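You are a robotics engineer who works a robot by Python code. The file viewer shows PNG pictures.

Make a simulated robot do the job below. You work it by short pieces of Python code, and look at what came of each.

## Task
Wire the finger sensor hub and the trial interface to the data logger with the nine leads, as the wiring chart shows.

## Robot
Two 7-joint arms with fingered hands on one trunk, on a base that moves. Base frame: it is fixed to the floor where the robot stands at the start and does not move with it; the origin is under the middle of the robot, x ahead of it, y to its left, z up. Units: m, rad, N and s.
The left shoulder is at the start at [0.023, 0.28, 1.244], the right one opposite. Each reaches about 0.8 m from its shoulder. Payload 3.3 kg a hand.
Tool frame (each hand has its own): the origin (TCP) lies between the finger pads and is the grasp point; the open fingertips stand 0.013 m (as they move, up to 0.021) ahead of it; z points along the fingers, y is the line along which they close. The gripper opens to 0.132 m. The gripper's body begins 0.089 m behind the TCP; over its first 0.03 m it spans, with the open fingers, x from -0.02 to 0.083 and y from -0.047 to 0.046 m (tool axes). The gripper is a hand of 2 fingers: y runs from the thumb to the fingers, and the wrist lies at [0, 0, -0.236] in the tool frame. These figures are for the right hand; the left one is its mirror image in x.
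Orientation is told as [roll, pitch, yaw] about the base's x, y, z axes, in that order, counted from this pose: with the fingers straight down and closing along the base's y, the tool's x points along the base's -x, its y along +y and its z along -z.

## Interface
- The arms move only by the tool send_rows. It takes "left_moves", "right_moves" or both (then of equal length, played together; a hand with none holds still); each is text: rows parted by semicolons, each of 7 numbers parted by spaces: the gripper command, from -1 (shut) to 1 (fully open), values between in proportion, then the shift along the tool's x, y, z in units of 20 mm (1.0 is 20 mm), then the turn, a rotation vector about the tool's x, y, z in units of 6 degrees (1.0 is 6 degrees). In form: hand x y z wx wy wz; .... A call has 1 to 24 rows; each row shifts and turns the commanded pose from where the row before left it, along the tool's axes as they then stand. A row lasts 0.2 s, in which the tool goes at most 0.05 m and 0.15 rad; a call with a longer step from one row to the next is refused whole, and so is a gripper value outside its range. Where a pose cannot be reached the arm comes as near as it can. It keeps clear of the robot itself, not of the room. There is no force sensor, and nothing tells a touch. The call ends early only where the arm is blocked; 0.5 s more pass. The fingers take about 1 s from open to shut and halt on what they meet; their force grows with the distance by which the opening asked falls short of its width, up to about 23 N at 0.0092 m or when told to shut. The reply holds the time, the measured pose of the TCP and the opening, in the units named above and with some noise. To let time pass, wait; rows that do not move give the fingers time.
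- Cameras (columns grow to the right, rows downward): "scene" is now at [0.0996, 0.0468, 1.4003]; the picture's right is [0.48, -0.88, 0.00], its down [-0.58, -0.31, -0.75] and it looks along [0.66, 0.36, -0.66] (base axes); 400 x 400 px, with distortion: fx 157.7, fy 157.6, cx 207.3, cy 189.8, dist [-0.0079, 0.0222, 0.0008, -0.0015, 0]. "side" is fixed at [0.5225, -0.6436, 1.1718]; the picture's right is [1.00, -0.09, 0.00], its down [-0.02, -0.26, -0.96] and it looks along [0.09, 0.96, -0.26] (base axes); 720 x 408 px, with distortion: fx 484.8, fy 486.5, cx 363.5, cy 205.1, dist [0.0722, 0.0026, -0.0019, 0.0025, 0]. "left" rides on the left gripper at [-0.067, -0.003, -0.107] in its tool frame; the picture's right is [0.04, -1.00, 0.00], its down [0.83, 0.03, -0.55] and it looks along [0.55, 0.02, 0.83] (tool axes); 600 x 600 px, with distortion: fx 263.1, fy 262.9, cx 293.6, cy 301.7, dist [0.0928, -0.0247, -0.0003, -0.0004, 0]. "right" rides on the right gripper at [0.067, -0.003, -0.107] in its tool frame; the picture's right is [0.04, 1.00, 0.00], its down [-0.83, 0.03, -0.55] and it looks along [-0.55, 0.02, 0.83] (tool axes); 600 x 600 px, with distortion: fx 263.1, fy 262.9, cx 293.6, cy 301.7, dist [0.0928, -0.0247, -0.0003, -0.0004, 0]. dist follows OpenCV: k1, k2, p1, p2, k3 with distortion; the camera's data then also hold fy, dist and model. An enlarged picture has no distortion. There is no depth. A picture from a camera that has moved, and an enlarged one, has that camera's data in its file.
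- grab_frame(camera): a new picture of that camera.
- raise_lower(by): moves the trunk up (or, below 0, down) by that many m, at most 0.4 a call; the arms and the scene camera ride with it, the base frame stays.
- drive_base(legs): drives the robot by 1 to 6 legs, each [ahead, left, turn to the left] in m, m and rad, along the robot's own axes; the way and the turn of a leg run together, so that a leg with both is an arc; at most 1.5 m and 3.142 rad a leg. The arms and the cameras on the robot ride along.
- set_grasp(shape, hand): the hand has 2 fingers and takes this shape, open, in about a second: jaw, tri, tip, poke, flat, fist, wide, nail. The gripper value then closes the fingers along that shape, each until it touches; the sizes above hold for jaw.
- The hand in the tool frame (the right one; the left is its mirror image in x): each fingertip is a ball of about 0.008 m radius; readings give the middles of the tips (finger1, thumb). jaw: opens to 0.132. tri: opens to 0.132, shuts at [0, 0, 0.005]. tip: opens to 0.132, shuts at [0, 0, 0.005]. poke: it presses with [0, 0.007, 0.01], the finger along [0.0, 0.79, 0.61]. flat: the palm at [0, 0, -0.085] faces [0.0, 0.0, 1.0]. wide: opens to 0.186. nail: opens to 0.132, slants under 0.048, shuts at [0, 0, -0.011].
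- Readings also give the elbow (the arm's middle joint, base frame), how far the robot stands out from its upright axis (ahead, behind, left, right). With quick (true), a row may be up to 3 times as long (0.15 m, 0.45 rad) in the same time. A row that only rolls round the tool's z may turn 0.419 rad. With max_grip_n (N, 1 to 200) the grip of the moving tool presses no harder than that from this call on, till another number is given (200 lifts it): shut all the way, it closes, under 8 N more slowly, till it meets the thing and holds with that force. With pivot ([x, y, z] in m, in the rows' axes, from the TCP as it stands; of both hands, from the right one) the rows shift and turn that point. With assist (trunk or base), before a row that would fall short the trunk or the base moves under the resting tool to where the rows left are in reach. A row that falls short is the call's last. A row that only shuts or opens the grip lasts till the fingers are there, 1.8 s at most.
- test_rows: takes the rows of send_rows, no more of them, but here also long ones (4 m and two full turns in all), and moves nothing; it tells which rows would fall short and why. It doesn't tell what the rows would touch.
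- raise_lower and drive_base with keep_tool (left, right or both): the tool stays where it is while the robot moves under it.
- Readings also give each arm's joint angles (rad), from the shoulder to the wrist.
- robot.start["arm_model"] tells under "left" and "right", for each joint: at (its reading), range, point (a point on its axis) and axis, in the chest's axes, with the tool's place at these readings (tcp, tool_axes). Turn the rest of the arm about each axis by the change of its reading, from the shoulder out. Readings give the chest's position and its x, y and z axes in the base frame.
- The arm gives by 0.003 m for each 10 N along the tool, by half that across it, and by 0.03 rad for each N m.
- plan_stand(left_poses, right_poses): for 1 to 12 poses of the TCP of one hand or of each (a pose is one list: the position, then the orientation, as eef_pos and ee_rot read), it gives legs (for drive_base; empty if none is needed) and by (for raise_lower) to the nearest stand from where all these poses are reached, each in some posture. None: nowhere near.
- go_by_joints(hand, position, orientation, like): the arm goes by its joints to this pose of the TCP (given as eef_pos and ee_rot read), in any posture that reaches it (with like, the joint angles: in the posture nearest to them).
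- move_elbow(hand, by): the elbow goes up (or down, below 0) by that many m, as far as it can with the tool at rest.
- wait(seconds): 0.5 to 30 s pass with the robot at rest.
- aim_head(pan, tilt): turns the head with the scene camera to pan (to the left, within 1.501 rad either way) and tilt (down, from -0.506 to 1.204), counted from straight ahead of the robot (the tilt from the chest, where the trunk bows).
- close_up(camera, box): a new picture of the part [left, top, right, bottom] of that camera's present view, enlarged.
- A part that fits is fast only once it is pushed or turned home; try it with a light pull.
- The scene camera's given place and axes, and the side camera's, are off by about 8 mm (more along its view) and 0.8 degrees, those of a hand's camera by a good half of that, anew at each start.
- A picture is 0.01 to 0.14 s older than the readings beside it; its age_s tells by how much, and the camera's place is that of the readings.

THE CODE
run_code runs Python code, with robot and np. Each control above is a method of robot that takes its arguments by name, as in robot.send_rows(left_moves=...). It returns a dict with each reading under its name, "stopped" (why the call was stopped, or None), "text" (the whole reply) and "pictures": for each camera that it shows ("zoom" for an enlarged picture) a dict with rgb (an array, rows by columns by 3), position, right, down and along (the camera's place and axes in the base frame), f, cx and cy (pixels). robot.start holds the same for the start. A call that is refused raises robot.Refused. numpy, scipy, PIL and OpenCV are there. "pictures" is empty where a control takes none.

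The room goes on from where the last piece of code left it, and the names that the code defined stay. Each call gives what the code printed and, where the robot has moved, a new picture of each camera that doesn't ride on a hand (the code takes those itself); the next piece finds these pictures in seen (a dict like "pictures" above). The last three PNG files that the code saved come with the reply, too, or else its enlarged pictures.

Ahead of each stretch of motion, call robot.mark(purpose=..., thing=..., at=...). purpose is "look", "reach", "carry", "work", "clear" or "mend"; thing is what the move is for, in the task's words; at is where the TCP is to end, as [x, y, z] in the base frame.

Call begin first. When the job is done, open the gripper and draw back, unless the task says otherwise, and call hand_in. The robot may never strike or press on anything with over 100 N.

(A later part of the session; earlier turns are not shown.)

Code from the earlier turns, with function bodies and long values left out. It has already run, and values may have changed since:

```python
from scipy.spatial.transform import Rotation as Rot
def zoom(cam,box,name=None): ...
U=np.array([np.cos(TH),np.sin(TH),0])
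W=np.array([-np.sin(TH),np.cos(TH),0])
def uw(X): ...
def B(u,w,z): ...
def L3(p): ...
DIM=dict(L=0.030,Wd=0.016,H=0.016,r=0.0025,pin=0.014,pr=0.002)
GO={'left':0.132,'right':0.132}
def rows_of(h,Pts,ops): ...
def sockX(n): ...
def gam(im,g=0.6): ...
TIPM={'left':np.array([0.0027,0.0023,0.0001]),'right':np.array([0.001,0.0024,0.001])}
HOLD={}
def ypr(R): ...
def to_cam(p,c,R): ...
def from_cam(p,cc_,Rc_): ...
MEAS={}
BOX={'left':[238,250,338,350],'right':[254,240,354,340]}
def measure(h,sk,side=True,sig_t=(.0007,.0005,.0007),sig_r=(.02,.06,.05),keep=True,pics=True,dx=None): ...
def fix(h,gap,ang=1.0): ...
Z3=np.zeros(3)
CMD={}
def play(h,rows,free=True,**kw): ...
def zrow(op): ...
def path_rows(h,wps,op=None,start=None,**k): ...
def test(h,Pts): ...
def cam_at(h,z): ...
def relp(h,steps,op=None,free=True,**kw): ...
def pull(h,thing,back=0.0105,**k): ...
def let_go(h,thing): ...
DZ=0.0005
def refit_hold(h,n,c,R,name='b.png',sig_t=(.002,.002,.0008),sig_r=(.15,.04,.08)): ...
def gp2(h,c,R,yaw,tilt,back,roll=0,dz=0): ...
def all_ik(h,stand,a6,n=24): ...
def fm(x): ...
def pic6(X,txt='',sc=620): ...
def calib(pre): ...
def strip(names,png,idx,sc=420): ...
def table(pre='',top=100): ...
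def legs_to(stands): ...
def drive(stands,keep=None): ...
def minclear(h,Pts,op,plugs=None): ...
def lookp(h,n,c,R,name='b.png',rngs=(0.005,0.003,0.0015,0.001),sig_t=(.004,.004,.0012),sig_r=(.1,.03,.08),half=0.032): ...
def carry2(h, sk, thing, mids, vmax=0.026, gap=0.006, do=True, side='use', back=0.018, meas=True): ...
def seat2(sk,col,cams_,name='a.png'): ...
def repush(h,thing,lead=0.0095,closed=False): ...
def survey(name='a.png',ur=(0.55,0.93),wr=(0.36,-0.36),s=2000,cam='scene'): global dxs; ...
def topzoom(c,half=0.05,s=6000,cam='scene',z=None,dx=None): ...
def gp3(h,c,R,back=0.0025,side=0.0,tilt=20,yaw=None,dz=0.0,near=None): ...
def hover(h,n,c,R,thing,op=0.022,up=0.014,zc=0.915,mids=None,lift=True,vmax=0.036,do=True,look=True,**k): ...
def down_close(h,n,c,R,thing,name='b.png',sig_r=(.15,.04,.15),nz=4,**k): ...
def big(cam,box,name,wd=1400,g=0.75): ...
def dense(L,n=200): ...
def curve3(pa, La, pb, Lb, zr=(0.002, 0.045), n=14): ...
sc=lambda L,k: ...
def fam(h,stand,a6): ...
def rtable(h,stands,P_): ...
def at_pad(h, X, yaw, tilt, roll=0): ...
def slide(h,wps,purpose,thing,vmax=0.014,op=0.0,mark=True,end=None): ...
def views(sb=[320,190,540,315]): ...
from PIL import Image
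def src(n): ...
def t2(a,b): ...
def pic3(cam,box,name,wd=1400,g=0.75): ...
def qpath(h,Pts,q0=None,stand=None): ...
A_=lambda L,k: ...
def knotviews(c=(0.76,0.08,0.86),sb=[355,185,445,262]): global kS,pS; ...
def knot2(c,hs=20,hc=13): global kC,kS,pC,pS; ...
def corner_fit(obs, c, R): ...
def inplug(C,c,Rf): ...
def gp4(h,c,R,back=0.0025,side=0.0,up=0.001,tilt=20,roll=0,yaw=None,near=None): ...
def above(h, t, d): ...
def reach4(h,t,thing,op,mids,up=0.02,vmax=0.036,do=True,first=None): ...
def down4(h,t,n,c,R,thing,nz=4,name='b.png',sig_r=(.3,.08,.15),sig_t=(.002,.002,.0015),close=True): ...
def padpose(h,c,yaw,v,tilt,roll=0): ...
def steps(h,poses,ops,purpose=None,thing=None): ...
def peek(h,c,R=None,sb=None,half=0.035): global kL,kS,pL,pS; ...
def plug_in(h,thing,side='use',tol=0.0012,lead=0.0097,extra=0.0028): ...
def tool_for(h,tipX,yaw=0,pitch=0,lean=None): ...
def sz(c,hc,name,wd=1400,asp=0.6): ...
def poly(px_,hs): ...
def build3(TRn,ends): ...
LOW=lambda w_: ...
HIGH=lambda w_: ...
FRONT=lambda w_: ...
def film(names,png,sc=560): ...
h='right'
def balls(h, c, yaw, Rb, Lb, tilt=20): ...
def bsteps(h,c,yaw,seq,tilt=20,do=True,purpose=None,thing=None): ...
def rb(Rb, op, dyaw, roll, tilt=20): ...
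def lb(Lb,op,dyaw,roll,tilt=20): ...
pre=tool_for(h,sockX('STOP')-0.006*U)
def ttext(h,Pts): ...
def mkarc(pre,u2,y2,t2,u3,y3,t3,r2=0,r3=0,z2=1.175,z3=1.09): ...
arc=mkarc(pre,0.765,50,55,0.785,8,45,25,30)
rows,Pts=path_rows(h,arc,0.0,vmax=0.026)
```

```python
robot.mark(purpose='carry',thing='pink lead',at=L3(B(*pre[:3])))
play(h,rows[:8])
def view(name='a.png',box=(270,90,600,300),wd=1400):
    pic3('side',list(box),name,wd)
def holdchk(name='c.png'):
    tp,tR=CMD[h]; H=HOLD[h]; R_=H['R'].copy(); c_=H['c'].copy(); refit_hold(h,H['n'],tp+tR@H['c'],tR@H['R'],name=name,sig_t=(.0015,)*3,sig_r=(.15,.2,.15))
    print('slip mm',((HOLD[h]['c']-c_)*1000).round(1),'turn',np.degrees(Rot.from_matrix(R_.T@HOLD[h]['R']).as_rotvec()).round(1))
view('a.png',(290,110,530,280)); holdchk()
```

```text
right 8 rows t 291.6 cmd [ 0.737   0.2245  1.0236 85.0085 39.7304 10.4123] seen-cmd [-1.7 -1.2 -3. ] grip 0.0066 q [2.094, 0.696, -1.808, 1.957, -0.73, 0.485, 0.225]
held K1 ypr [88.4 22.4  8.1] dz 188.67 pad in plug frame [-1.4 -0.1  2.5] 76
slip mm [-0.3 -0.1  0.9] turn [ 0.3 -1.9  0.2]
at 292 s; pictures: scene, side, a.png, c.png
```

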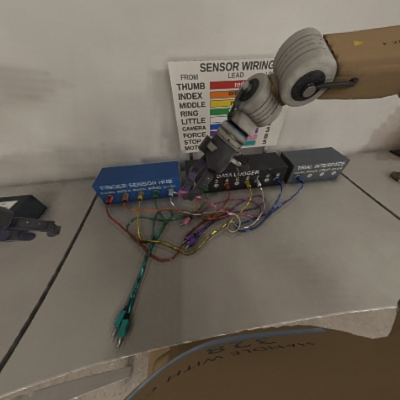

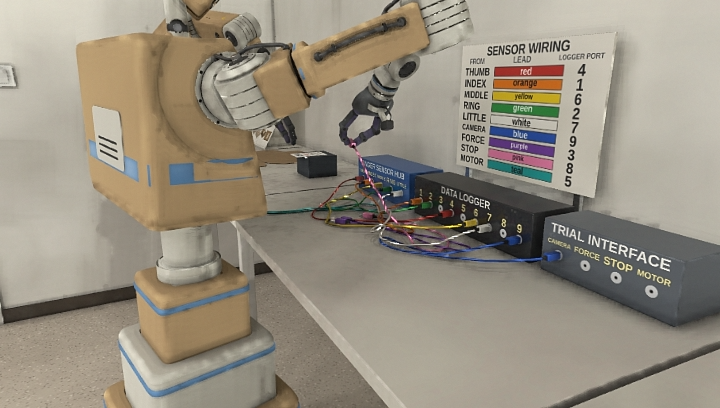

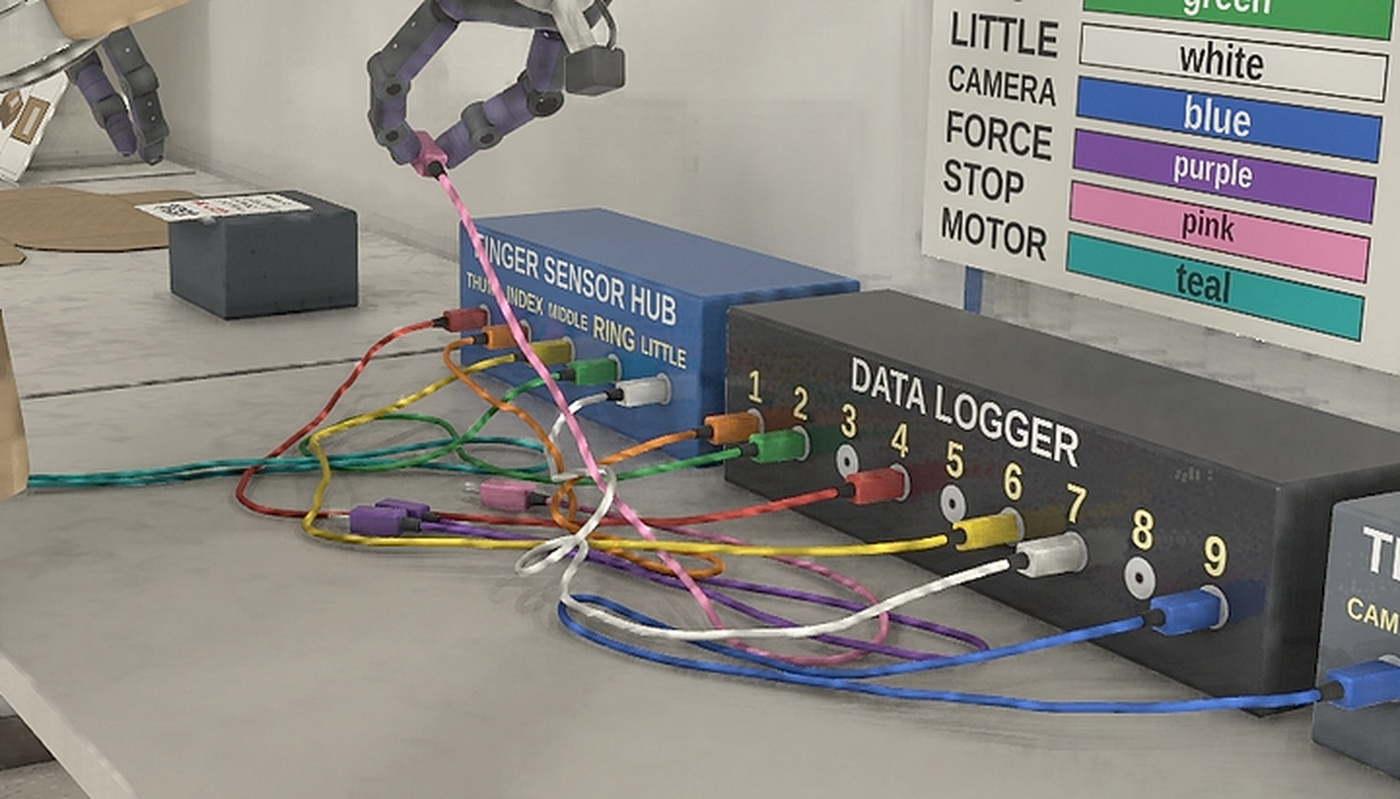

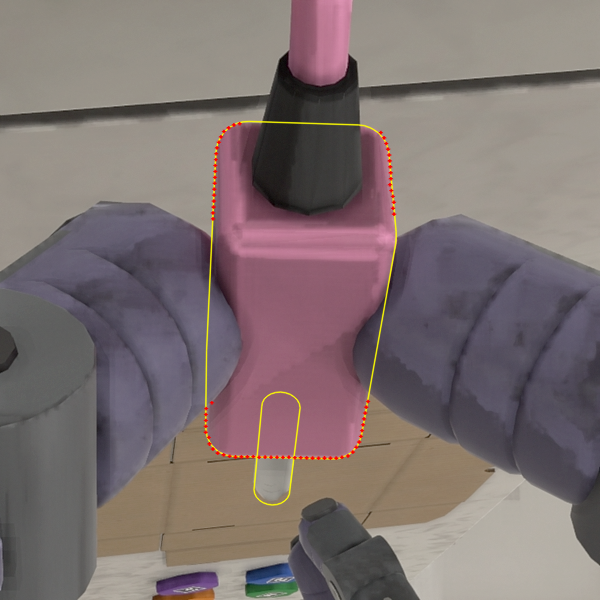

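```python
rows,Pts=path_rows(h,arc[2:],0.0,vmax=0.026); print(len(rows),ttext(h,Pts)[:60])
play(h,rows[:9]); view('a.png',(290,50,560,280)); holdchk()
```

```text
33 every row is in reach
right fingertips at the last pose, as 
right 9 rows t 294.8 cmd [ 0.7665  0.088   1.1749 47.7277 54.9827 25.4579] seen-cmd [ 0.8 -1.   0.9] grip 0.0066 q [2.337, 1.271, -1.606, 2.053, -0.874, 0.648, 0.503]
held K1 ypr [56.2 41.8 18.5] dz 341.9 pad in plug frame [-1.9 -0.1  3.1] 77
slip mm [-0.5  0.   0.7] turn [-0.1 -3.3  0.2]
at 295 s; pictures: scene, side, a.png, c.png
```

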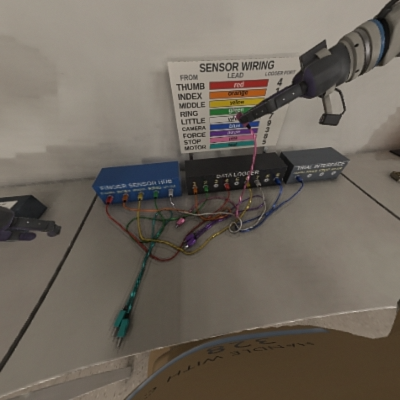

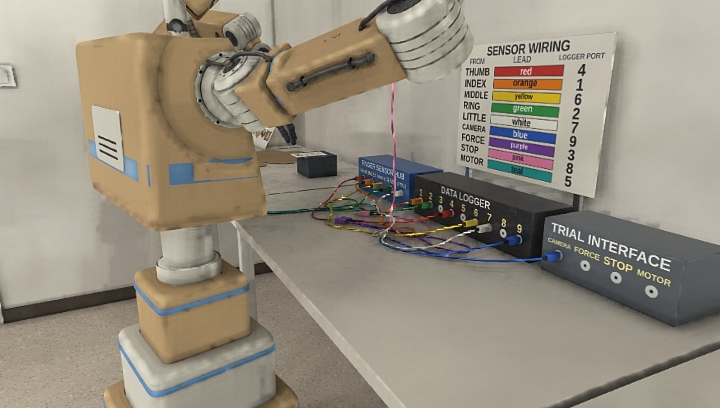

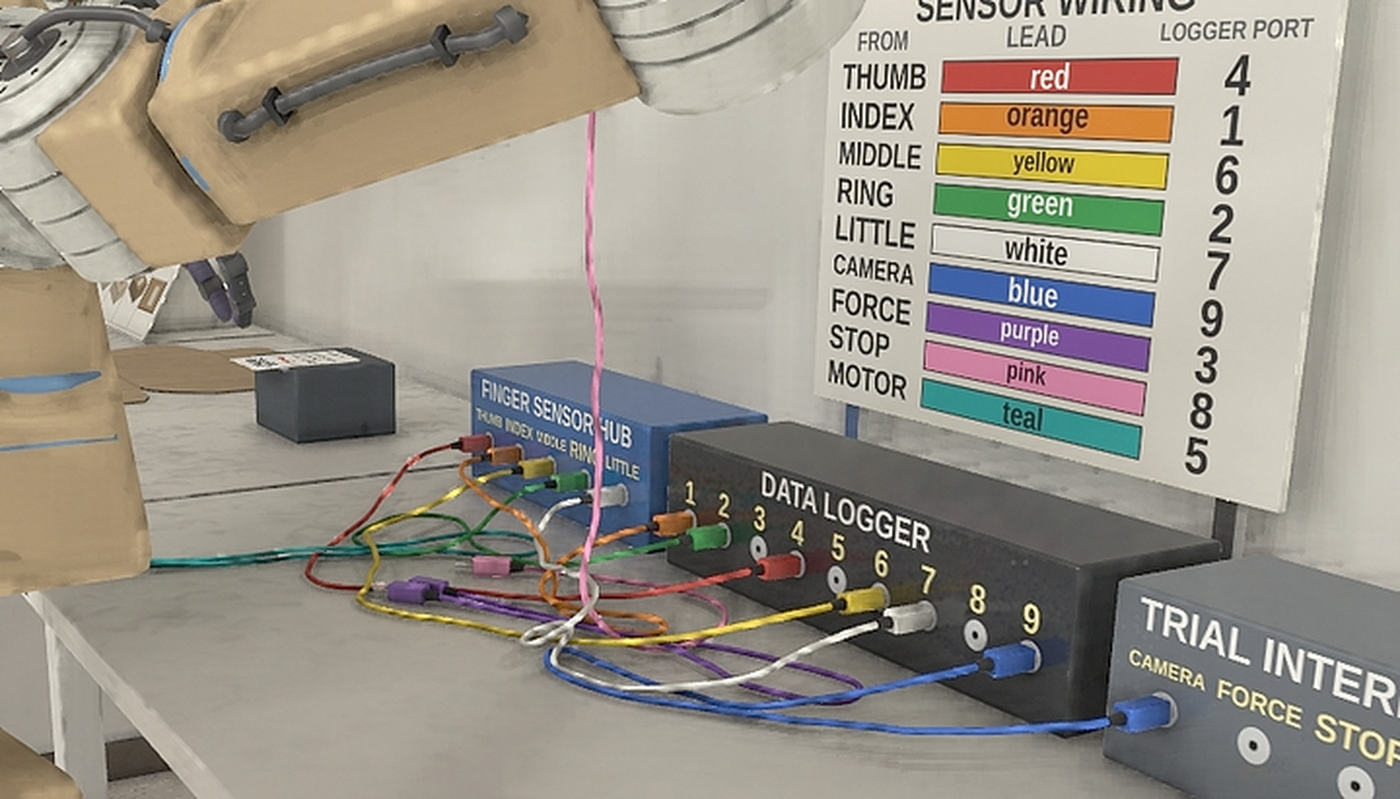

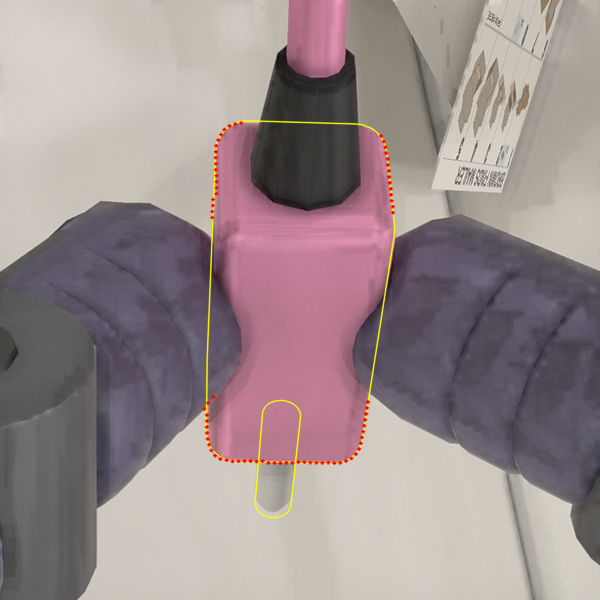

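```python
pre=tool_for(h,sockX('STOP')-0.006*U); arc=mkarc(pre,0.765,50,55,0.785,8,45,25,30)
rows,Pts=path_rows(h,arc[3:],0.0,vmax=0.026); print(len(rows),ttext(h,Pts)[:60],pre.round(3))
play(h,rows[:15]); view('a.png',(290,110,680,320)); holdchk()
```

```text
25 every row is in reach
right fingertips at the last pose, as  [ 0.878 -0.344  0.87  -0.241 14.286  0.105]
right 15 rows t 298.5 cmd [ 0.7938 -0.2458  1.0518  5.0247 40.8655 25.5908] seen-cmd [-0.8 -2.  -1.8] grip 0.0063 q [1.36, 1.883, -0.878, 1.698, -1.267, 0.588, 0.047]
held K1 ypr [ 4.8 37.6 24.3] dz 218.54 pad in plug frame [-1.9 -0.1  2.8] 81
slip mm [-0.6 -0.1 -0.5] turn [ -0.6 -11.4  -1.9]
at 300 s; pictures: scene, side, a.png, c.png
```

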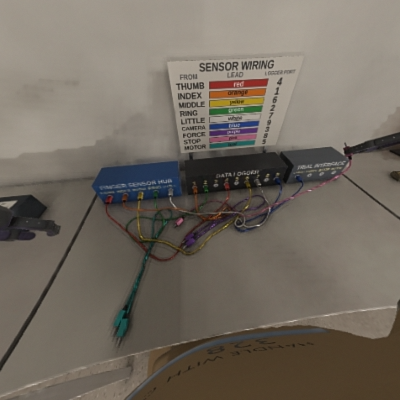

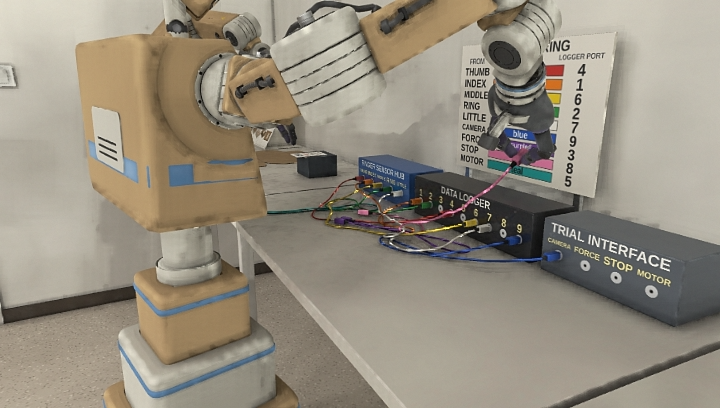

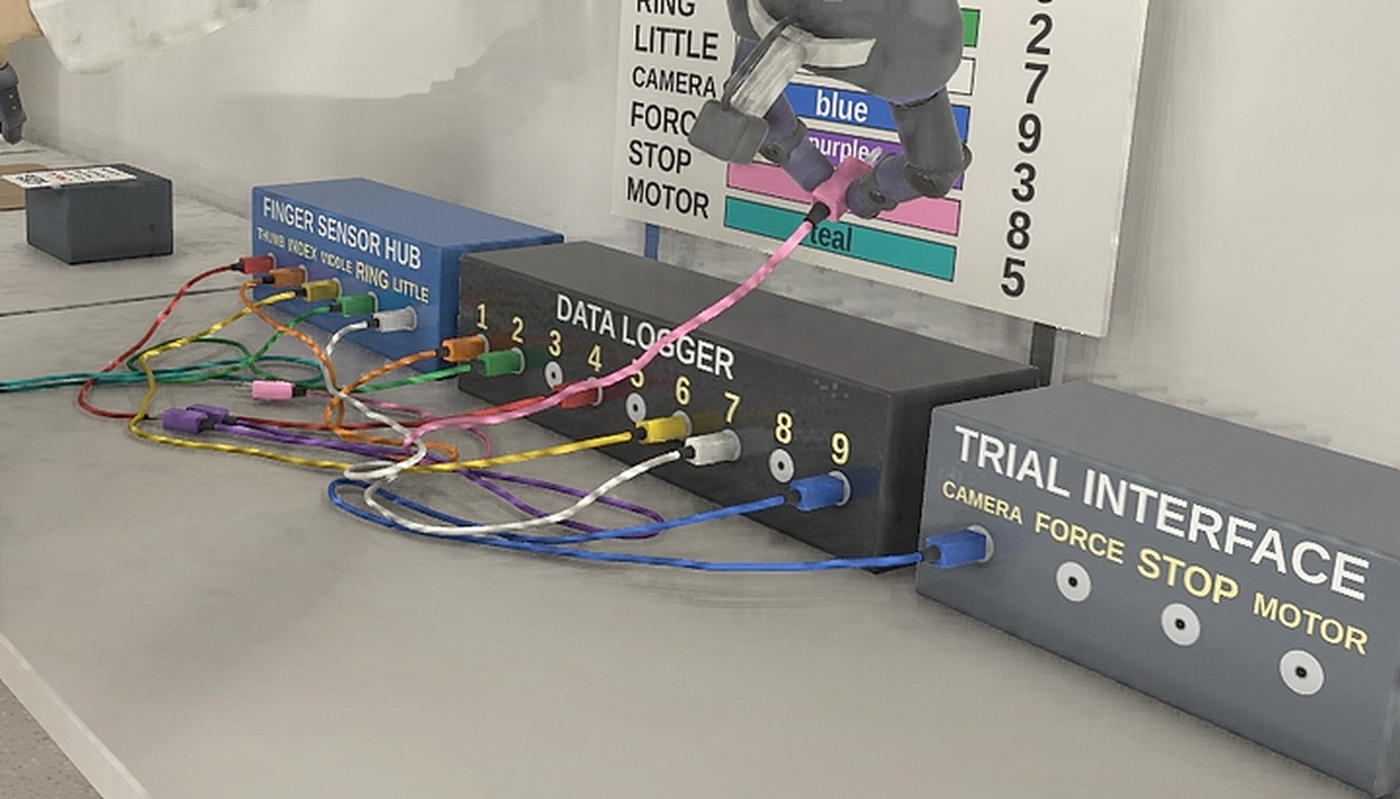

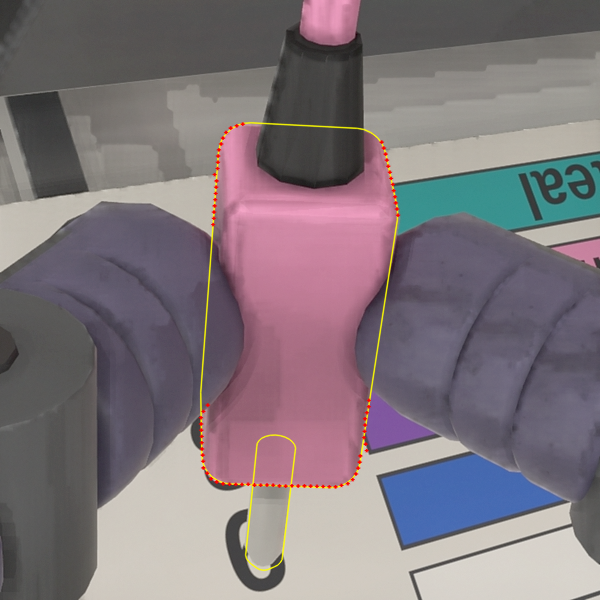

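```python
pre=tool_for(h,sockX('STOP')-0.006*U); print(pre.round(3))
w=[np.r_[0.822,pre[1]+0.03,0.935,pre[3]+1,20,6],pre-[0.014,0,-0.003,0,-2,0],pre]
rows,Pts=path_rows(h,w,0.0,vmax=0.026); print(len(rows),minclear(h,Pts,0.011))
if test(h,Pts):
    play(h,rows+[zrow(0)]); measure(h,'STOP',side='use',sig_t=(.001,.0007,.001),sig_r=(.04,.15,.1)); view('b.png',(290,110,680,320))
```

```text
[ 0.878 -0.344  0.87   1.528  2.866  0.098]
11 {'box': 25.3}
right 12 rows t 306.6 cmd [ 0.8785 -0.3449  0.8694  1.4863  2.9298  0.1338] seen-cmd [ 0.9 -2.  -1.7] grip 0.0062 q [-1.105, 2.283, 0.223, 0.754, -0.855, 0.888, 0.262]
rings [('CAMERA', 45), ('STOP', 67)] corr [ 0.38  0.27 -3.02 -1.42  2.52 -0.01  0.04] rms 0.036
hand: change [ 0.27 -0.97  0.56] [  3.5 -10.3  -1.3] tip-socket [-7.03 -2.97  6.38] yaw,pitch,roll [-1.5 10.5  2.6] 86
both: tip-socket [-6.62 -2.98  6.06] yaw,pitch,roll [-1.6 11.   2.3] [86, 46]
at 307 s; pictures: scene, side, a.png, b.png
```

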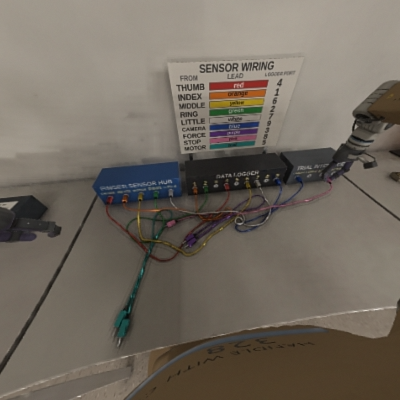

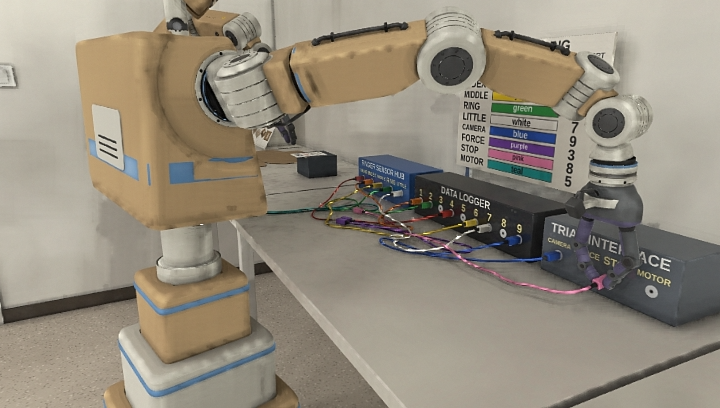

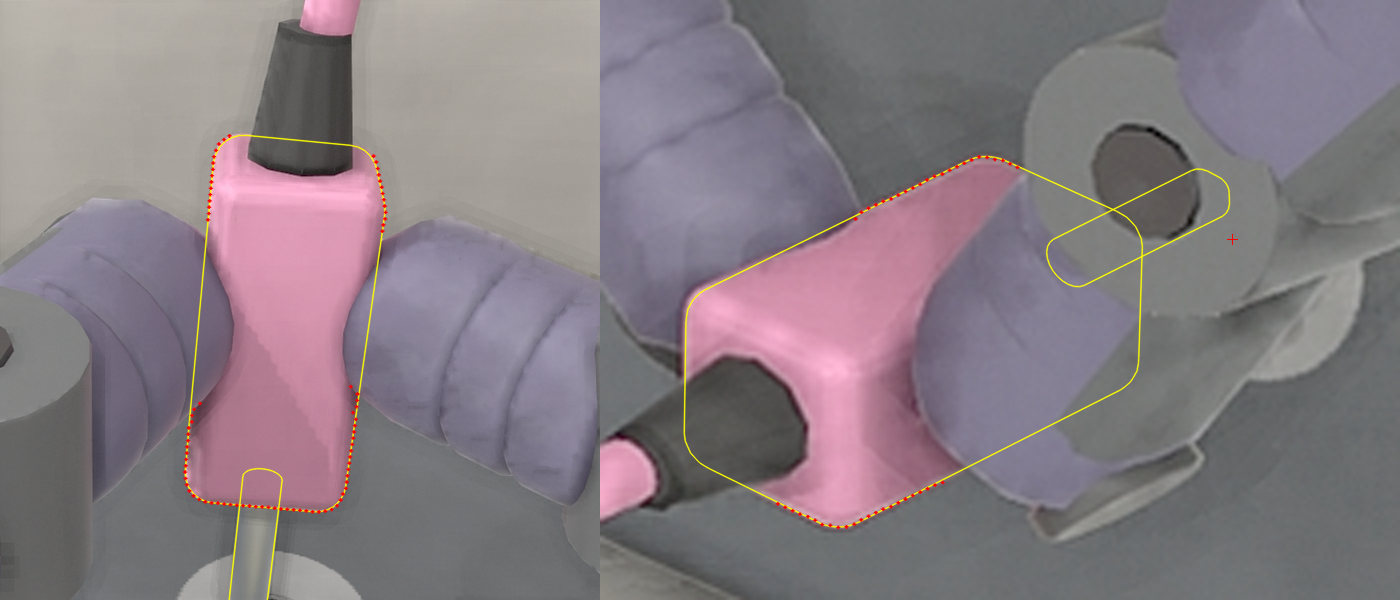

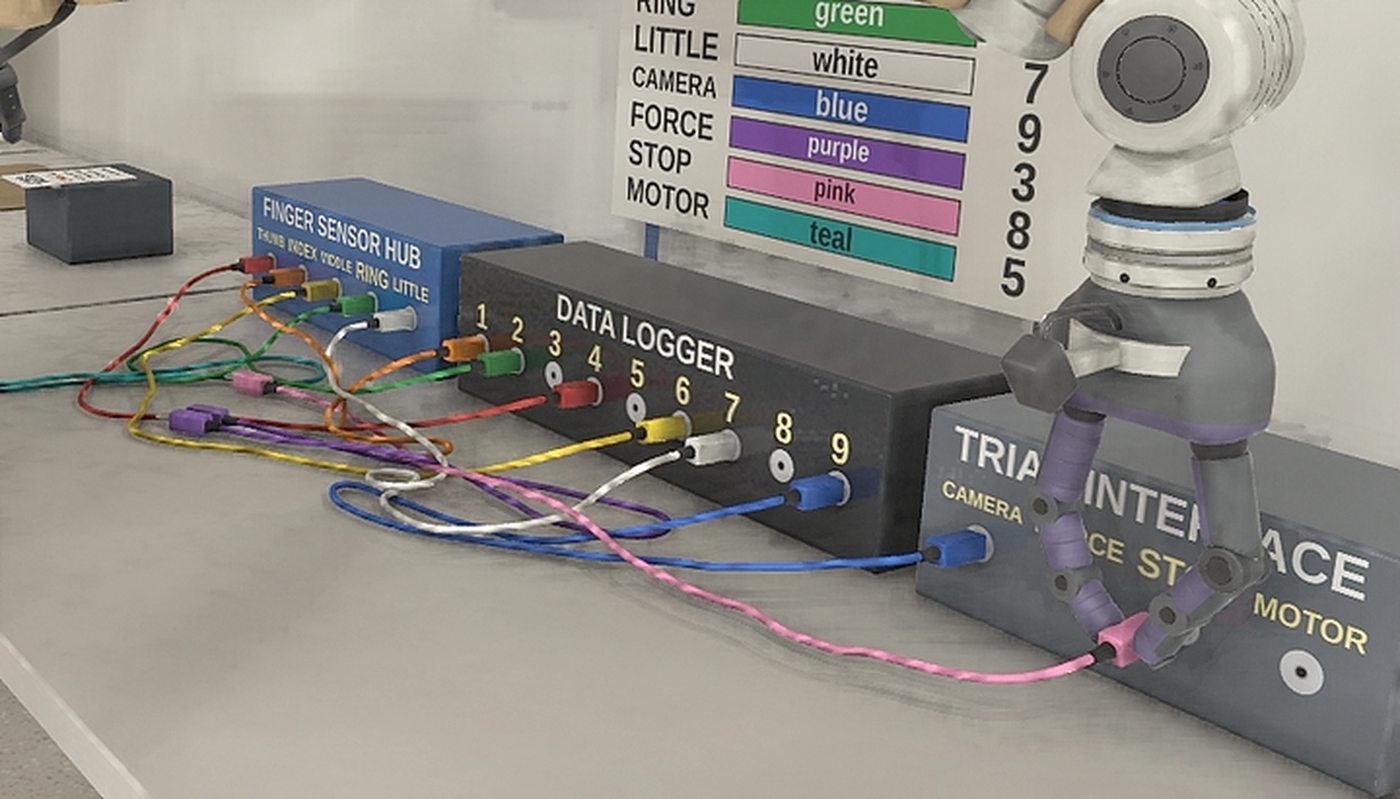

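```python
measure(h,'STOP',side='use',sig_t=(.001,.0007,.001),sig_r=(.04,.15,.1)); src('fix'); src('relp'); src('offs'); print(DZ,DIM)
m=MEAS[h]; print('pad in plug',(m['R'].T@(m['tp']+m['tR']@TIPM[h]-m['c'])*1000).round(1))
```

```text
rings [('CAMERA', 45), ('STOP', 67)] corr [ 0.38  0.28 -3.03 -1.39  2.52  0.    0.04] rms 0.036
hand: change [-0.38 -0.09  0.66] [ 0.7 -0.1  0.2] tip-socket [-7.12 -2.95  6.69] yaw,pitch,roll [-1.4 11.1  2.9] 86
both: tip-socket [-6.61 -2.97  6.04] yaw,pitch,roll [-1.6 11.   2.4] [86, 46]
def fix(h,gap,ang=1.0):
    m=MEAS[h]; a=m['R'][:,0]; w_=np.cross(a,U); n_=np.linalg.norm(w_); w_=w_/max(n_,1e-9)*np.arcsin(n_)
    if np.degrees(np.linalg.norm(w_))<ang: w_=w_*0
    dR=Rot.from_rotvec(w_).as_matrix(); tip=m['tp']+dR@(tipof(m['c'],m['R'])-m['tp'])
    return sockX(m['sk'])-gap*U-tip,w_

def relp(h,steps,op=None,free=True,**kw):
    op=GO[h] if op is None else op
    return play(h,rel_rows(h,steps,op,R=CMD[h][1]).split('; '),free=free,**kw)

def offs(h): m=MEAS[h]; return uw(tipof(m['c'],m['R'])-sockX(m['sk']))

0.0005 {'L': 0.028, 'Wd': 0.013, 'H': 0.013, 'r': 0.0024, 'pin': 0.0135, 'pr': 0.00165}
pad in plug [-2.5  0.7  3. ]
at 307 s; pictures: a.png
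```

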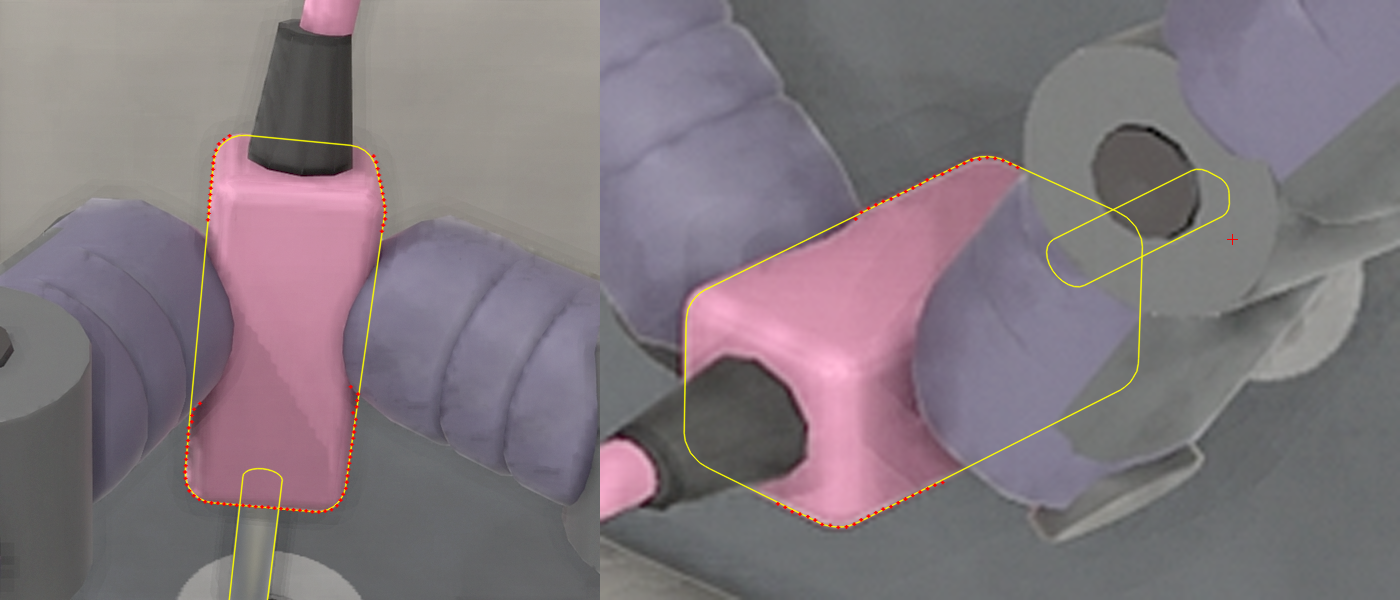

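```python
d,_=fix(h,0.0015,ang=90); d=d+[0,0,0.0002]; print(uw(d)*1000)
relp(h,[(d*0.6,),(d*0.4,),(Z3,)]); measure(h,'STOP',side='use',sig_t=(.001,.0007,.001),sig_r=(.04,.15,.1))
Image.fromarray(gam(zoom(h,[254,290,354,390])['rgb'],0.7)).save('b.png')
```

```text
[ 5.1132  2.9674 -5.8404]
right 3 rows t 307.4 cmd [ 0.8836 -0.3422  0.8636  1.4582  2.972   0.143 ] seen-cmd [-0.  -0.7  0.2] grip 0.0063 q [-1.1, 2.302, 0.166, 0.775, -0.768, 0.911, 0.344]
rings [('CAMERA', 44), ('STOP', 67)] corr [ 0.24  0.13 -1.03 -0.99  1.28 -0.83  0.04] rms 0.039
hand: change [-0.35 -0.04  0.67] [ 0.3 -0.   0.2] tip-socket [-1.68  0.54  0.68] yaw,pitch,roll [-1.3 11.   2.5] 87
both: tip-socket [-1.16  0.55  0.07] yaw,pitch,roll [-1.4 10.9  2. ] [86, 47]
at 308 s; pictures: scene, side, a.png, b.png
```

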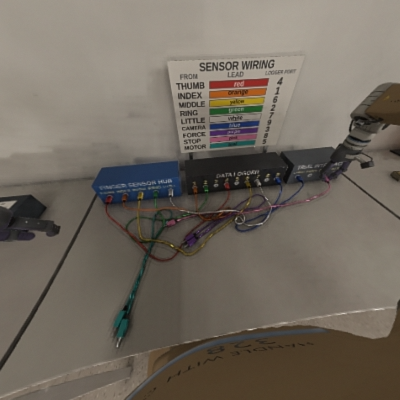

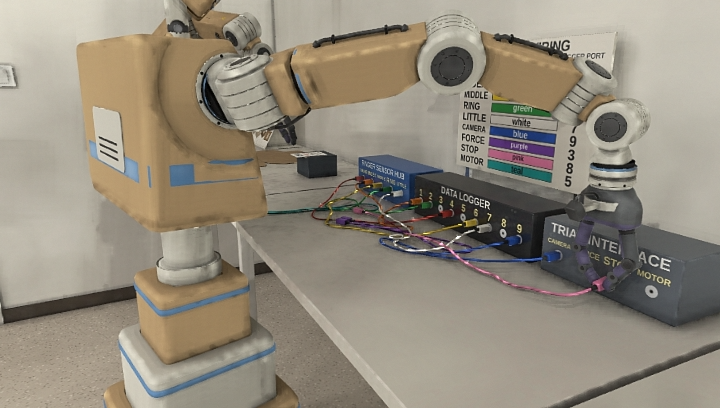

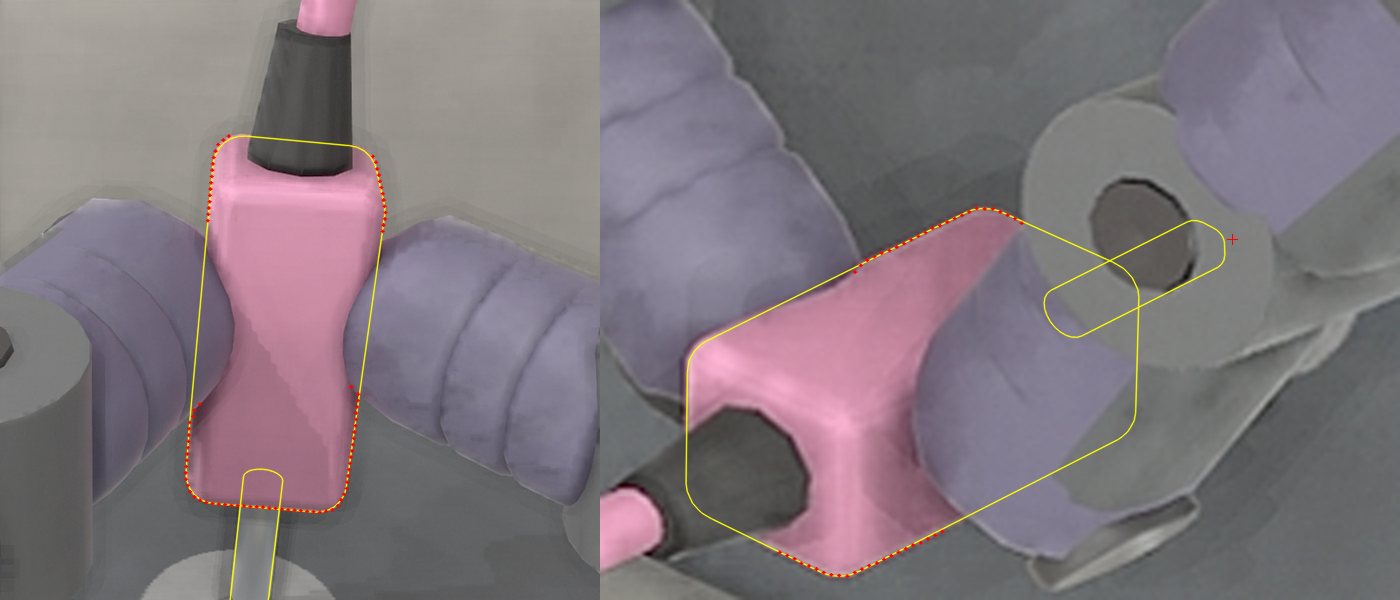

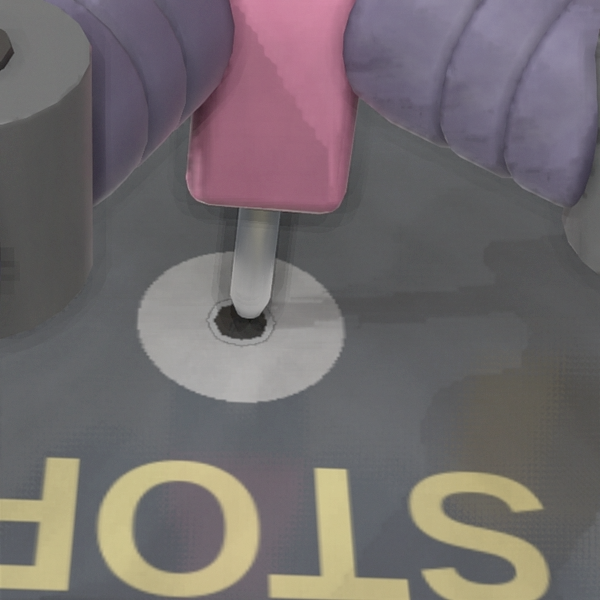

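```python
Zv=np.array([0,0,1.]); v=lambda a,b,c:(a*U+b*W+c*Zv)/1000; tl=lambda d:-W*np.radians(d)
robot.mark(purpose='work',thing='pink lead',at=L3(CMD[h][0]+0.0147*U+0.0057*Zv))
relp(h,[(v(2.3,-0.55,0.2),),(v(2.7,0,0.4),),(v(1.2,0,1.6),),(v(1.0,0,2.0),tl(4)),(v(0.8,0,1.4),tl(6)),(v(0.3,0,0),tl(6)),(Z3,)],free=False)
def remeas(sk,pitch):
    # start the fit from a plug on the socket's axis, with the given pitch
    tp,tR=CMD[h]; H=HOLD[h]; z=zoom(h,BOX[h]); p=cam_at(h,z); c,R=from_cam(p,H['cc'],H['Rc']); pv=tp+tR@TIPM[h]
    dR=Rot.from_rotvec(tR[:,1]*np.sign(tR[:,1]@W)*np.radians(ypr(R)[1]-pitch)).as_matrix(); H['cc'],H['Rc']=to_cam(p,pv+dR@(c-pv),dR@R)
    return measure(h,sk,side='use',sig_t=(.002,.001,.001),sig_r=(.04,.15,.1))
m=remeas('STOP',2); print('pad in plug',(m['R'].T@(m['tp']+m['tR']@TIPM[h]-m['c'])*1000).round(1))
```

```text
right 7 rows t 309.6 cmd [ 0.8919 -0.3427  0.8692  1.5393 18.9667 -0.2815] seen-cmd [-0.2  1.4  0.2] grip 0.0055 q [-0.724, 2.009, 0.215, 1.22, -0.742, 0.398, 0.323]
rings [('CAMERA', 46), ('MOTOR', 67)] corr [-0.71  0.88  0.22 -1.18  0.15 -1.28  0.04] rms 0.069
hand: change [-1.64 -0.42  0.58] [-2.   2.3 -0.7] tip-socket [7.31 0.03 0.75] yaw,pitch,roll [-2.  -0.2 -1.3] 65
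both: tip-socket [7.2 0.  0.6] yaw,pitch,roll [-2.  -0.9 -1.6] [65, 38]
pad in plug [-0.8  1.2  2.3]
at 310 s; pictures: scene, side, a.png
```

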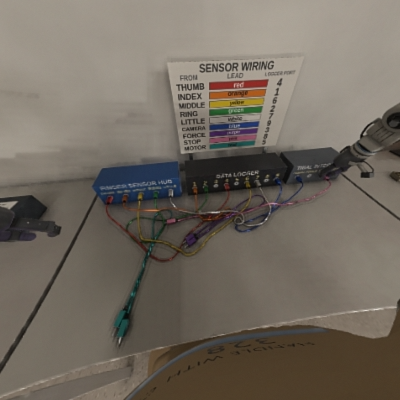

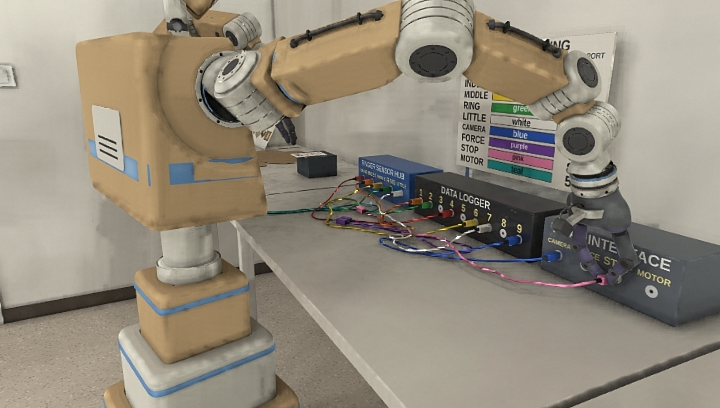

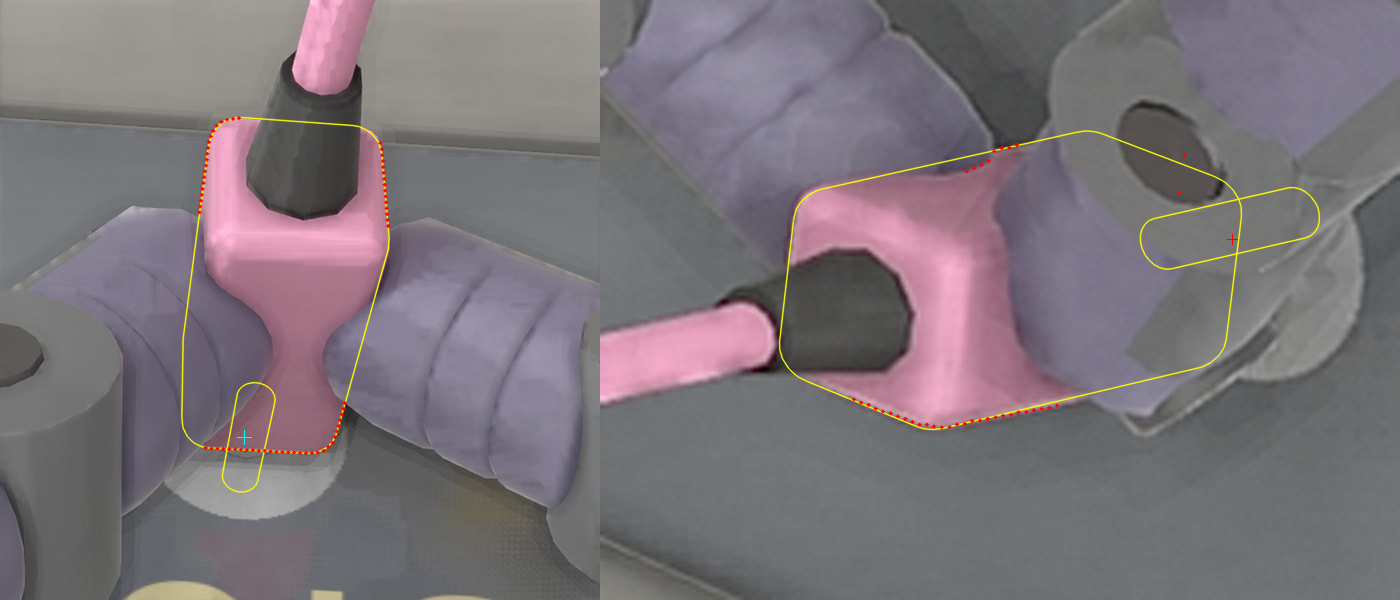

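```python
relp(h,[(v(2.5,-0.3,-1.0),),(v(4,0,-0.5),),(v(4,0,0),),(v(3.3,0,0),),(v(2.2,0,0),),(Z3,)],free=False)
m=measure(h,'STOP',side='use',sig_t=(.003,.001,.001),sig_r=(.04,.1,.1)); print('pad in plug',(m['R'].T@(m['tp']+m['tR']@TIPM[h]-m['c'])*1000).round(1))
```

```text
right 6 rows t 310.9 cmd [ 0.9079 -0.343   0.8677  1.5393 18.9667 -0.2815] seen-cmd [-7.2 -0.5 -0.9] grip 0.0064 q [-0.829, 2.058, 0.246, 1.134, -0.702, 0.466, 0.347]
rings [('CAMERA', 45), ('MOTOR', 72)] corr [ 0.52  1.15 -1.44 -1.31  1.39 -0.75  0.04] rms 0.042
hand: change [-1.57  0.12  0.68] [ 0.3 -3.6  1.9] tip-socket [13.63 -0.02  0.82] yaw,pitch,roll [-0.2  2.1 -1.2] 68
both: tip-socket [13.53 -0.03  0.63] yaw,pitch,roll [-0.2  1.4 -1.1] [66, 41]
pad in plug [0.9 1.1 1.4]
at 311 s; pictures: scene, side, a.png
```

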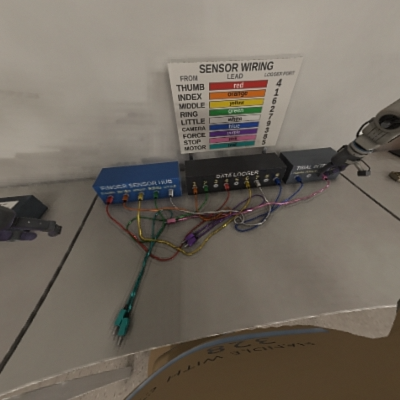

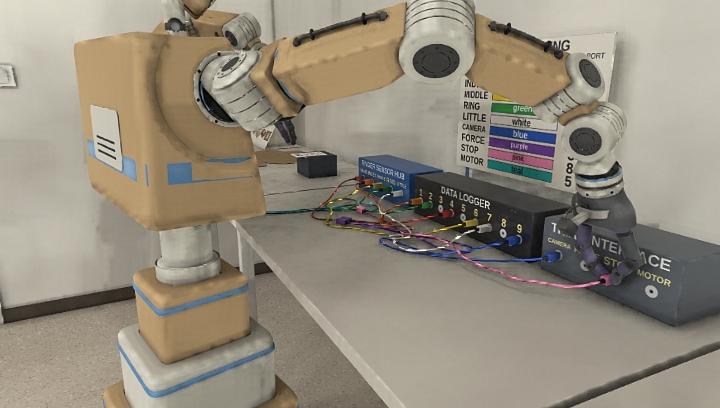

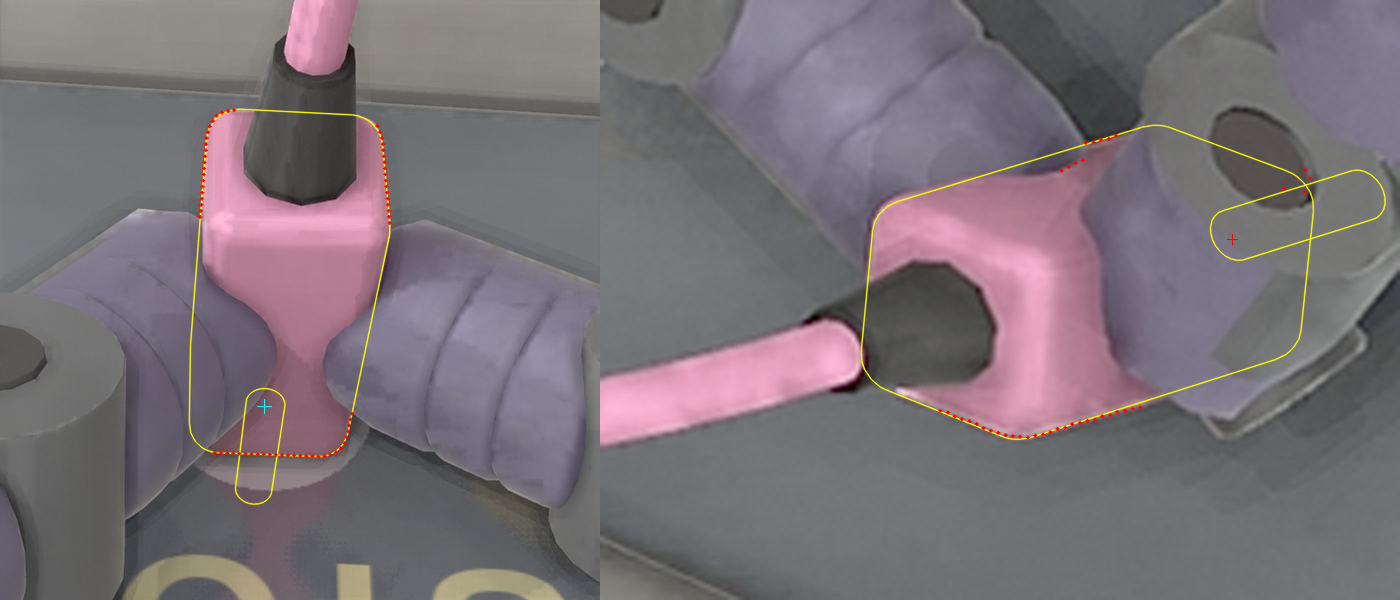

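```python
dep=pull(h,'pink lead',back=0.0112,pics=True,side='use'); print(dep)
if dep>0.0122:
    let_go(h,'pink lead'); seat2('STOP','K',[('side',None)],None)
```

```text
right 3 rows t 311.7 cmd [ 0.8967 -0.343   0.8677  1.5393 18.9667 -0.2815] seen-cmd [ 2.5  0.4 -0.7] grip 0.0059 q [-0.771, 2.026, 0.229, 1.185, -0.716, 0.422, 0.333]
rings [('CAMERA', 46), ('MOTOR', 72)] corr [-0.22  0.48 -1.26 -1.25  1.27 -1.97  0.05] rms 0.042
hand: change [ 0.93 -0.25 -0.06] [ 0.2 -0.1 -0.4] tip-socket [13.21 -0.03  0.92] yaw,pitch,roll [-0.3  2.  -1. ] 66
both: tip-socket [13.47 -0.03  0.74] yaw,pitch,roll [-0.4  2.  -1.2] [66, 46]
0.013465144231659537
right 2 rows t 313.5 cmd [ 0.897  -0.3431  0.8676  1.5811 18.9415 -0.3401] seen-cmd [ 1.  -0.1 -0.5] grip 0.0246 q [-0.768, 2.026, 0.227, 1.187, -0.719, 0.424, 0.333]
seated STOP centre-socket [-14.51   0.18  -0.07] ypr [-0.5  1.8 -0.8] 137
seated STOP ['side'] [-15.38  -0.33  -0.08] ypr [0.6 0.2 1.8] [97]
at 314 s; pictures: scene, side, a.png, b.png
```

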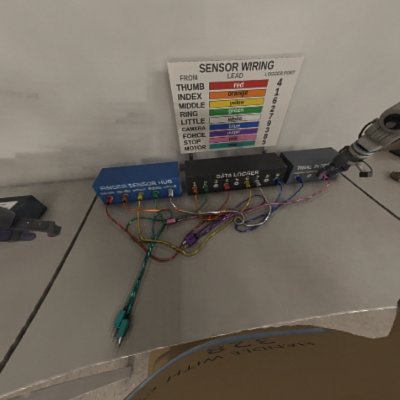

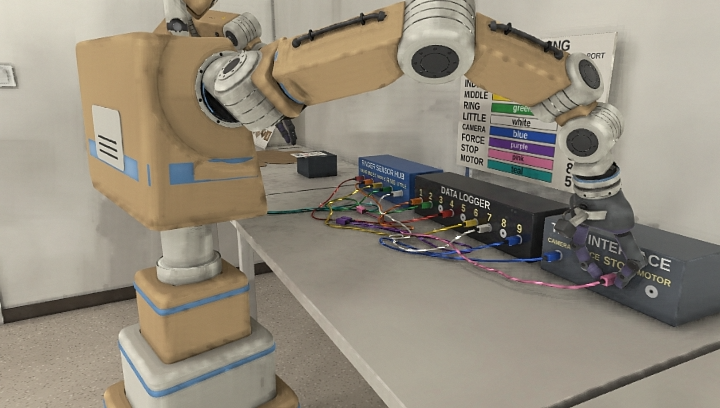

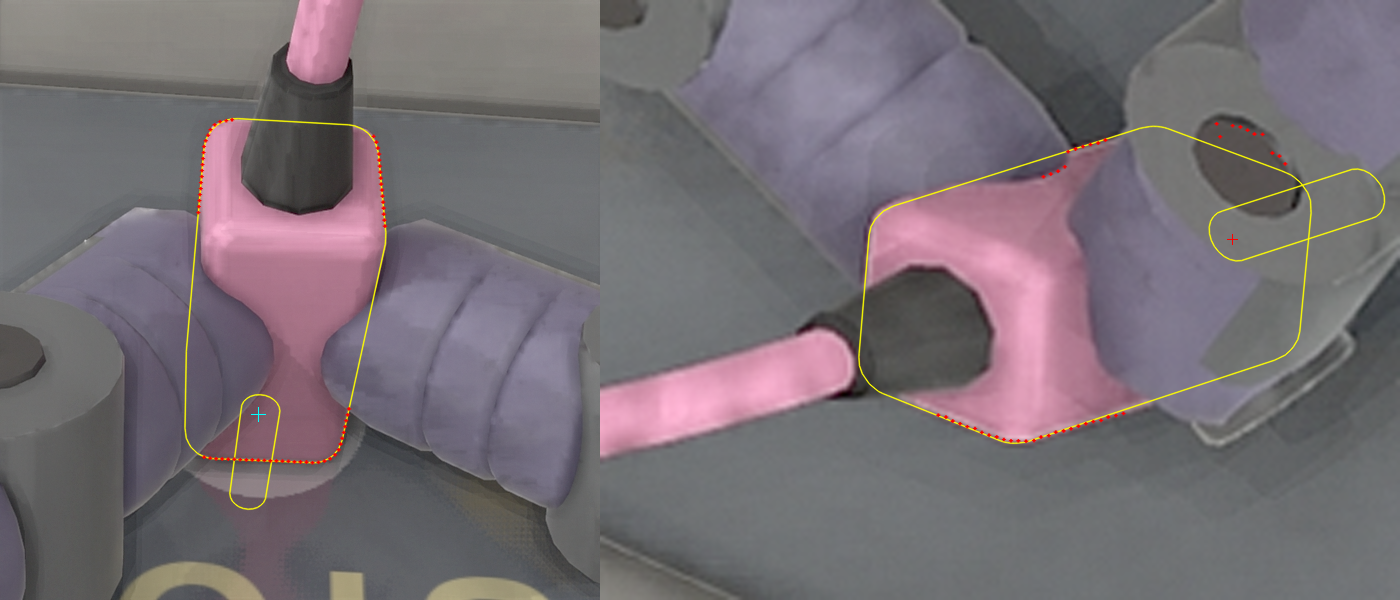

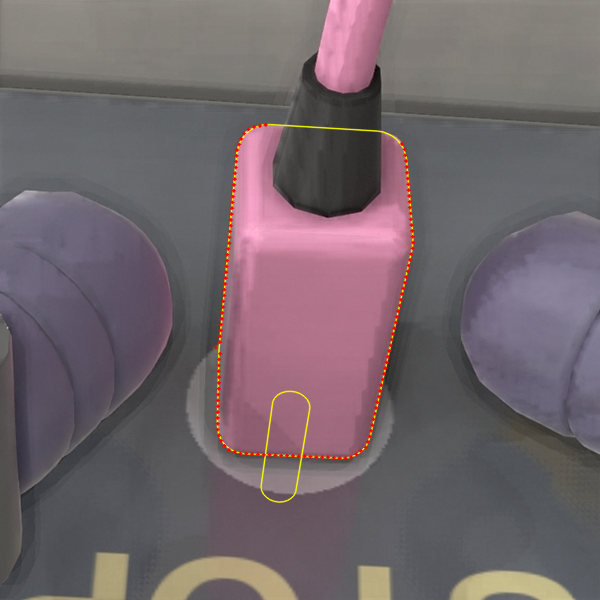

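```python
survey('c.png',ur=(0.48,0.93),wr=(0.50,-0.42),s=1700)
knot2((0.765,0.225,0.833),hs=32,hc=20)
```

```text
scene reg 5 [-0.1  0.6 -0.6 -1.5  0.5 -0.3]
at 314 s; pictures: c.png, a.png, b.png
```

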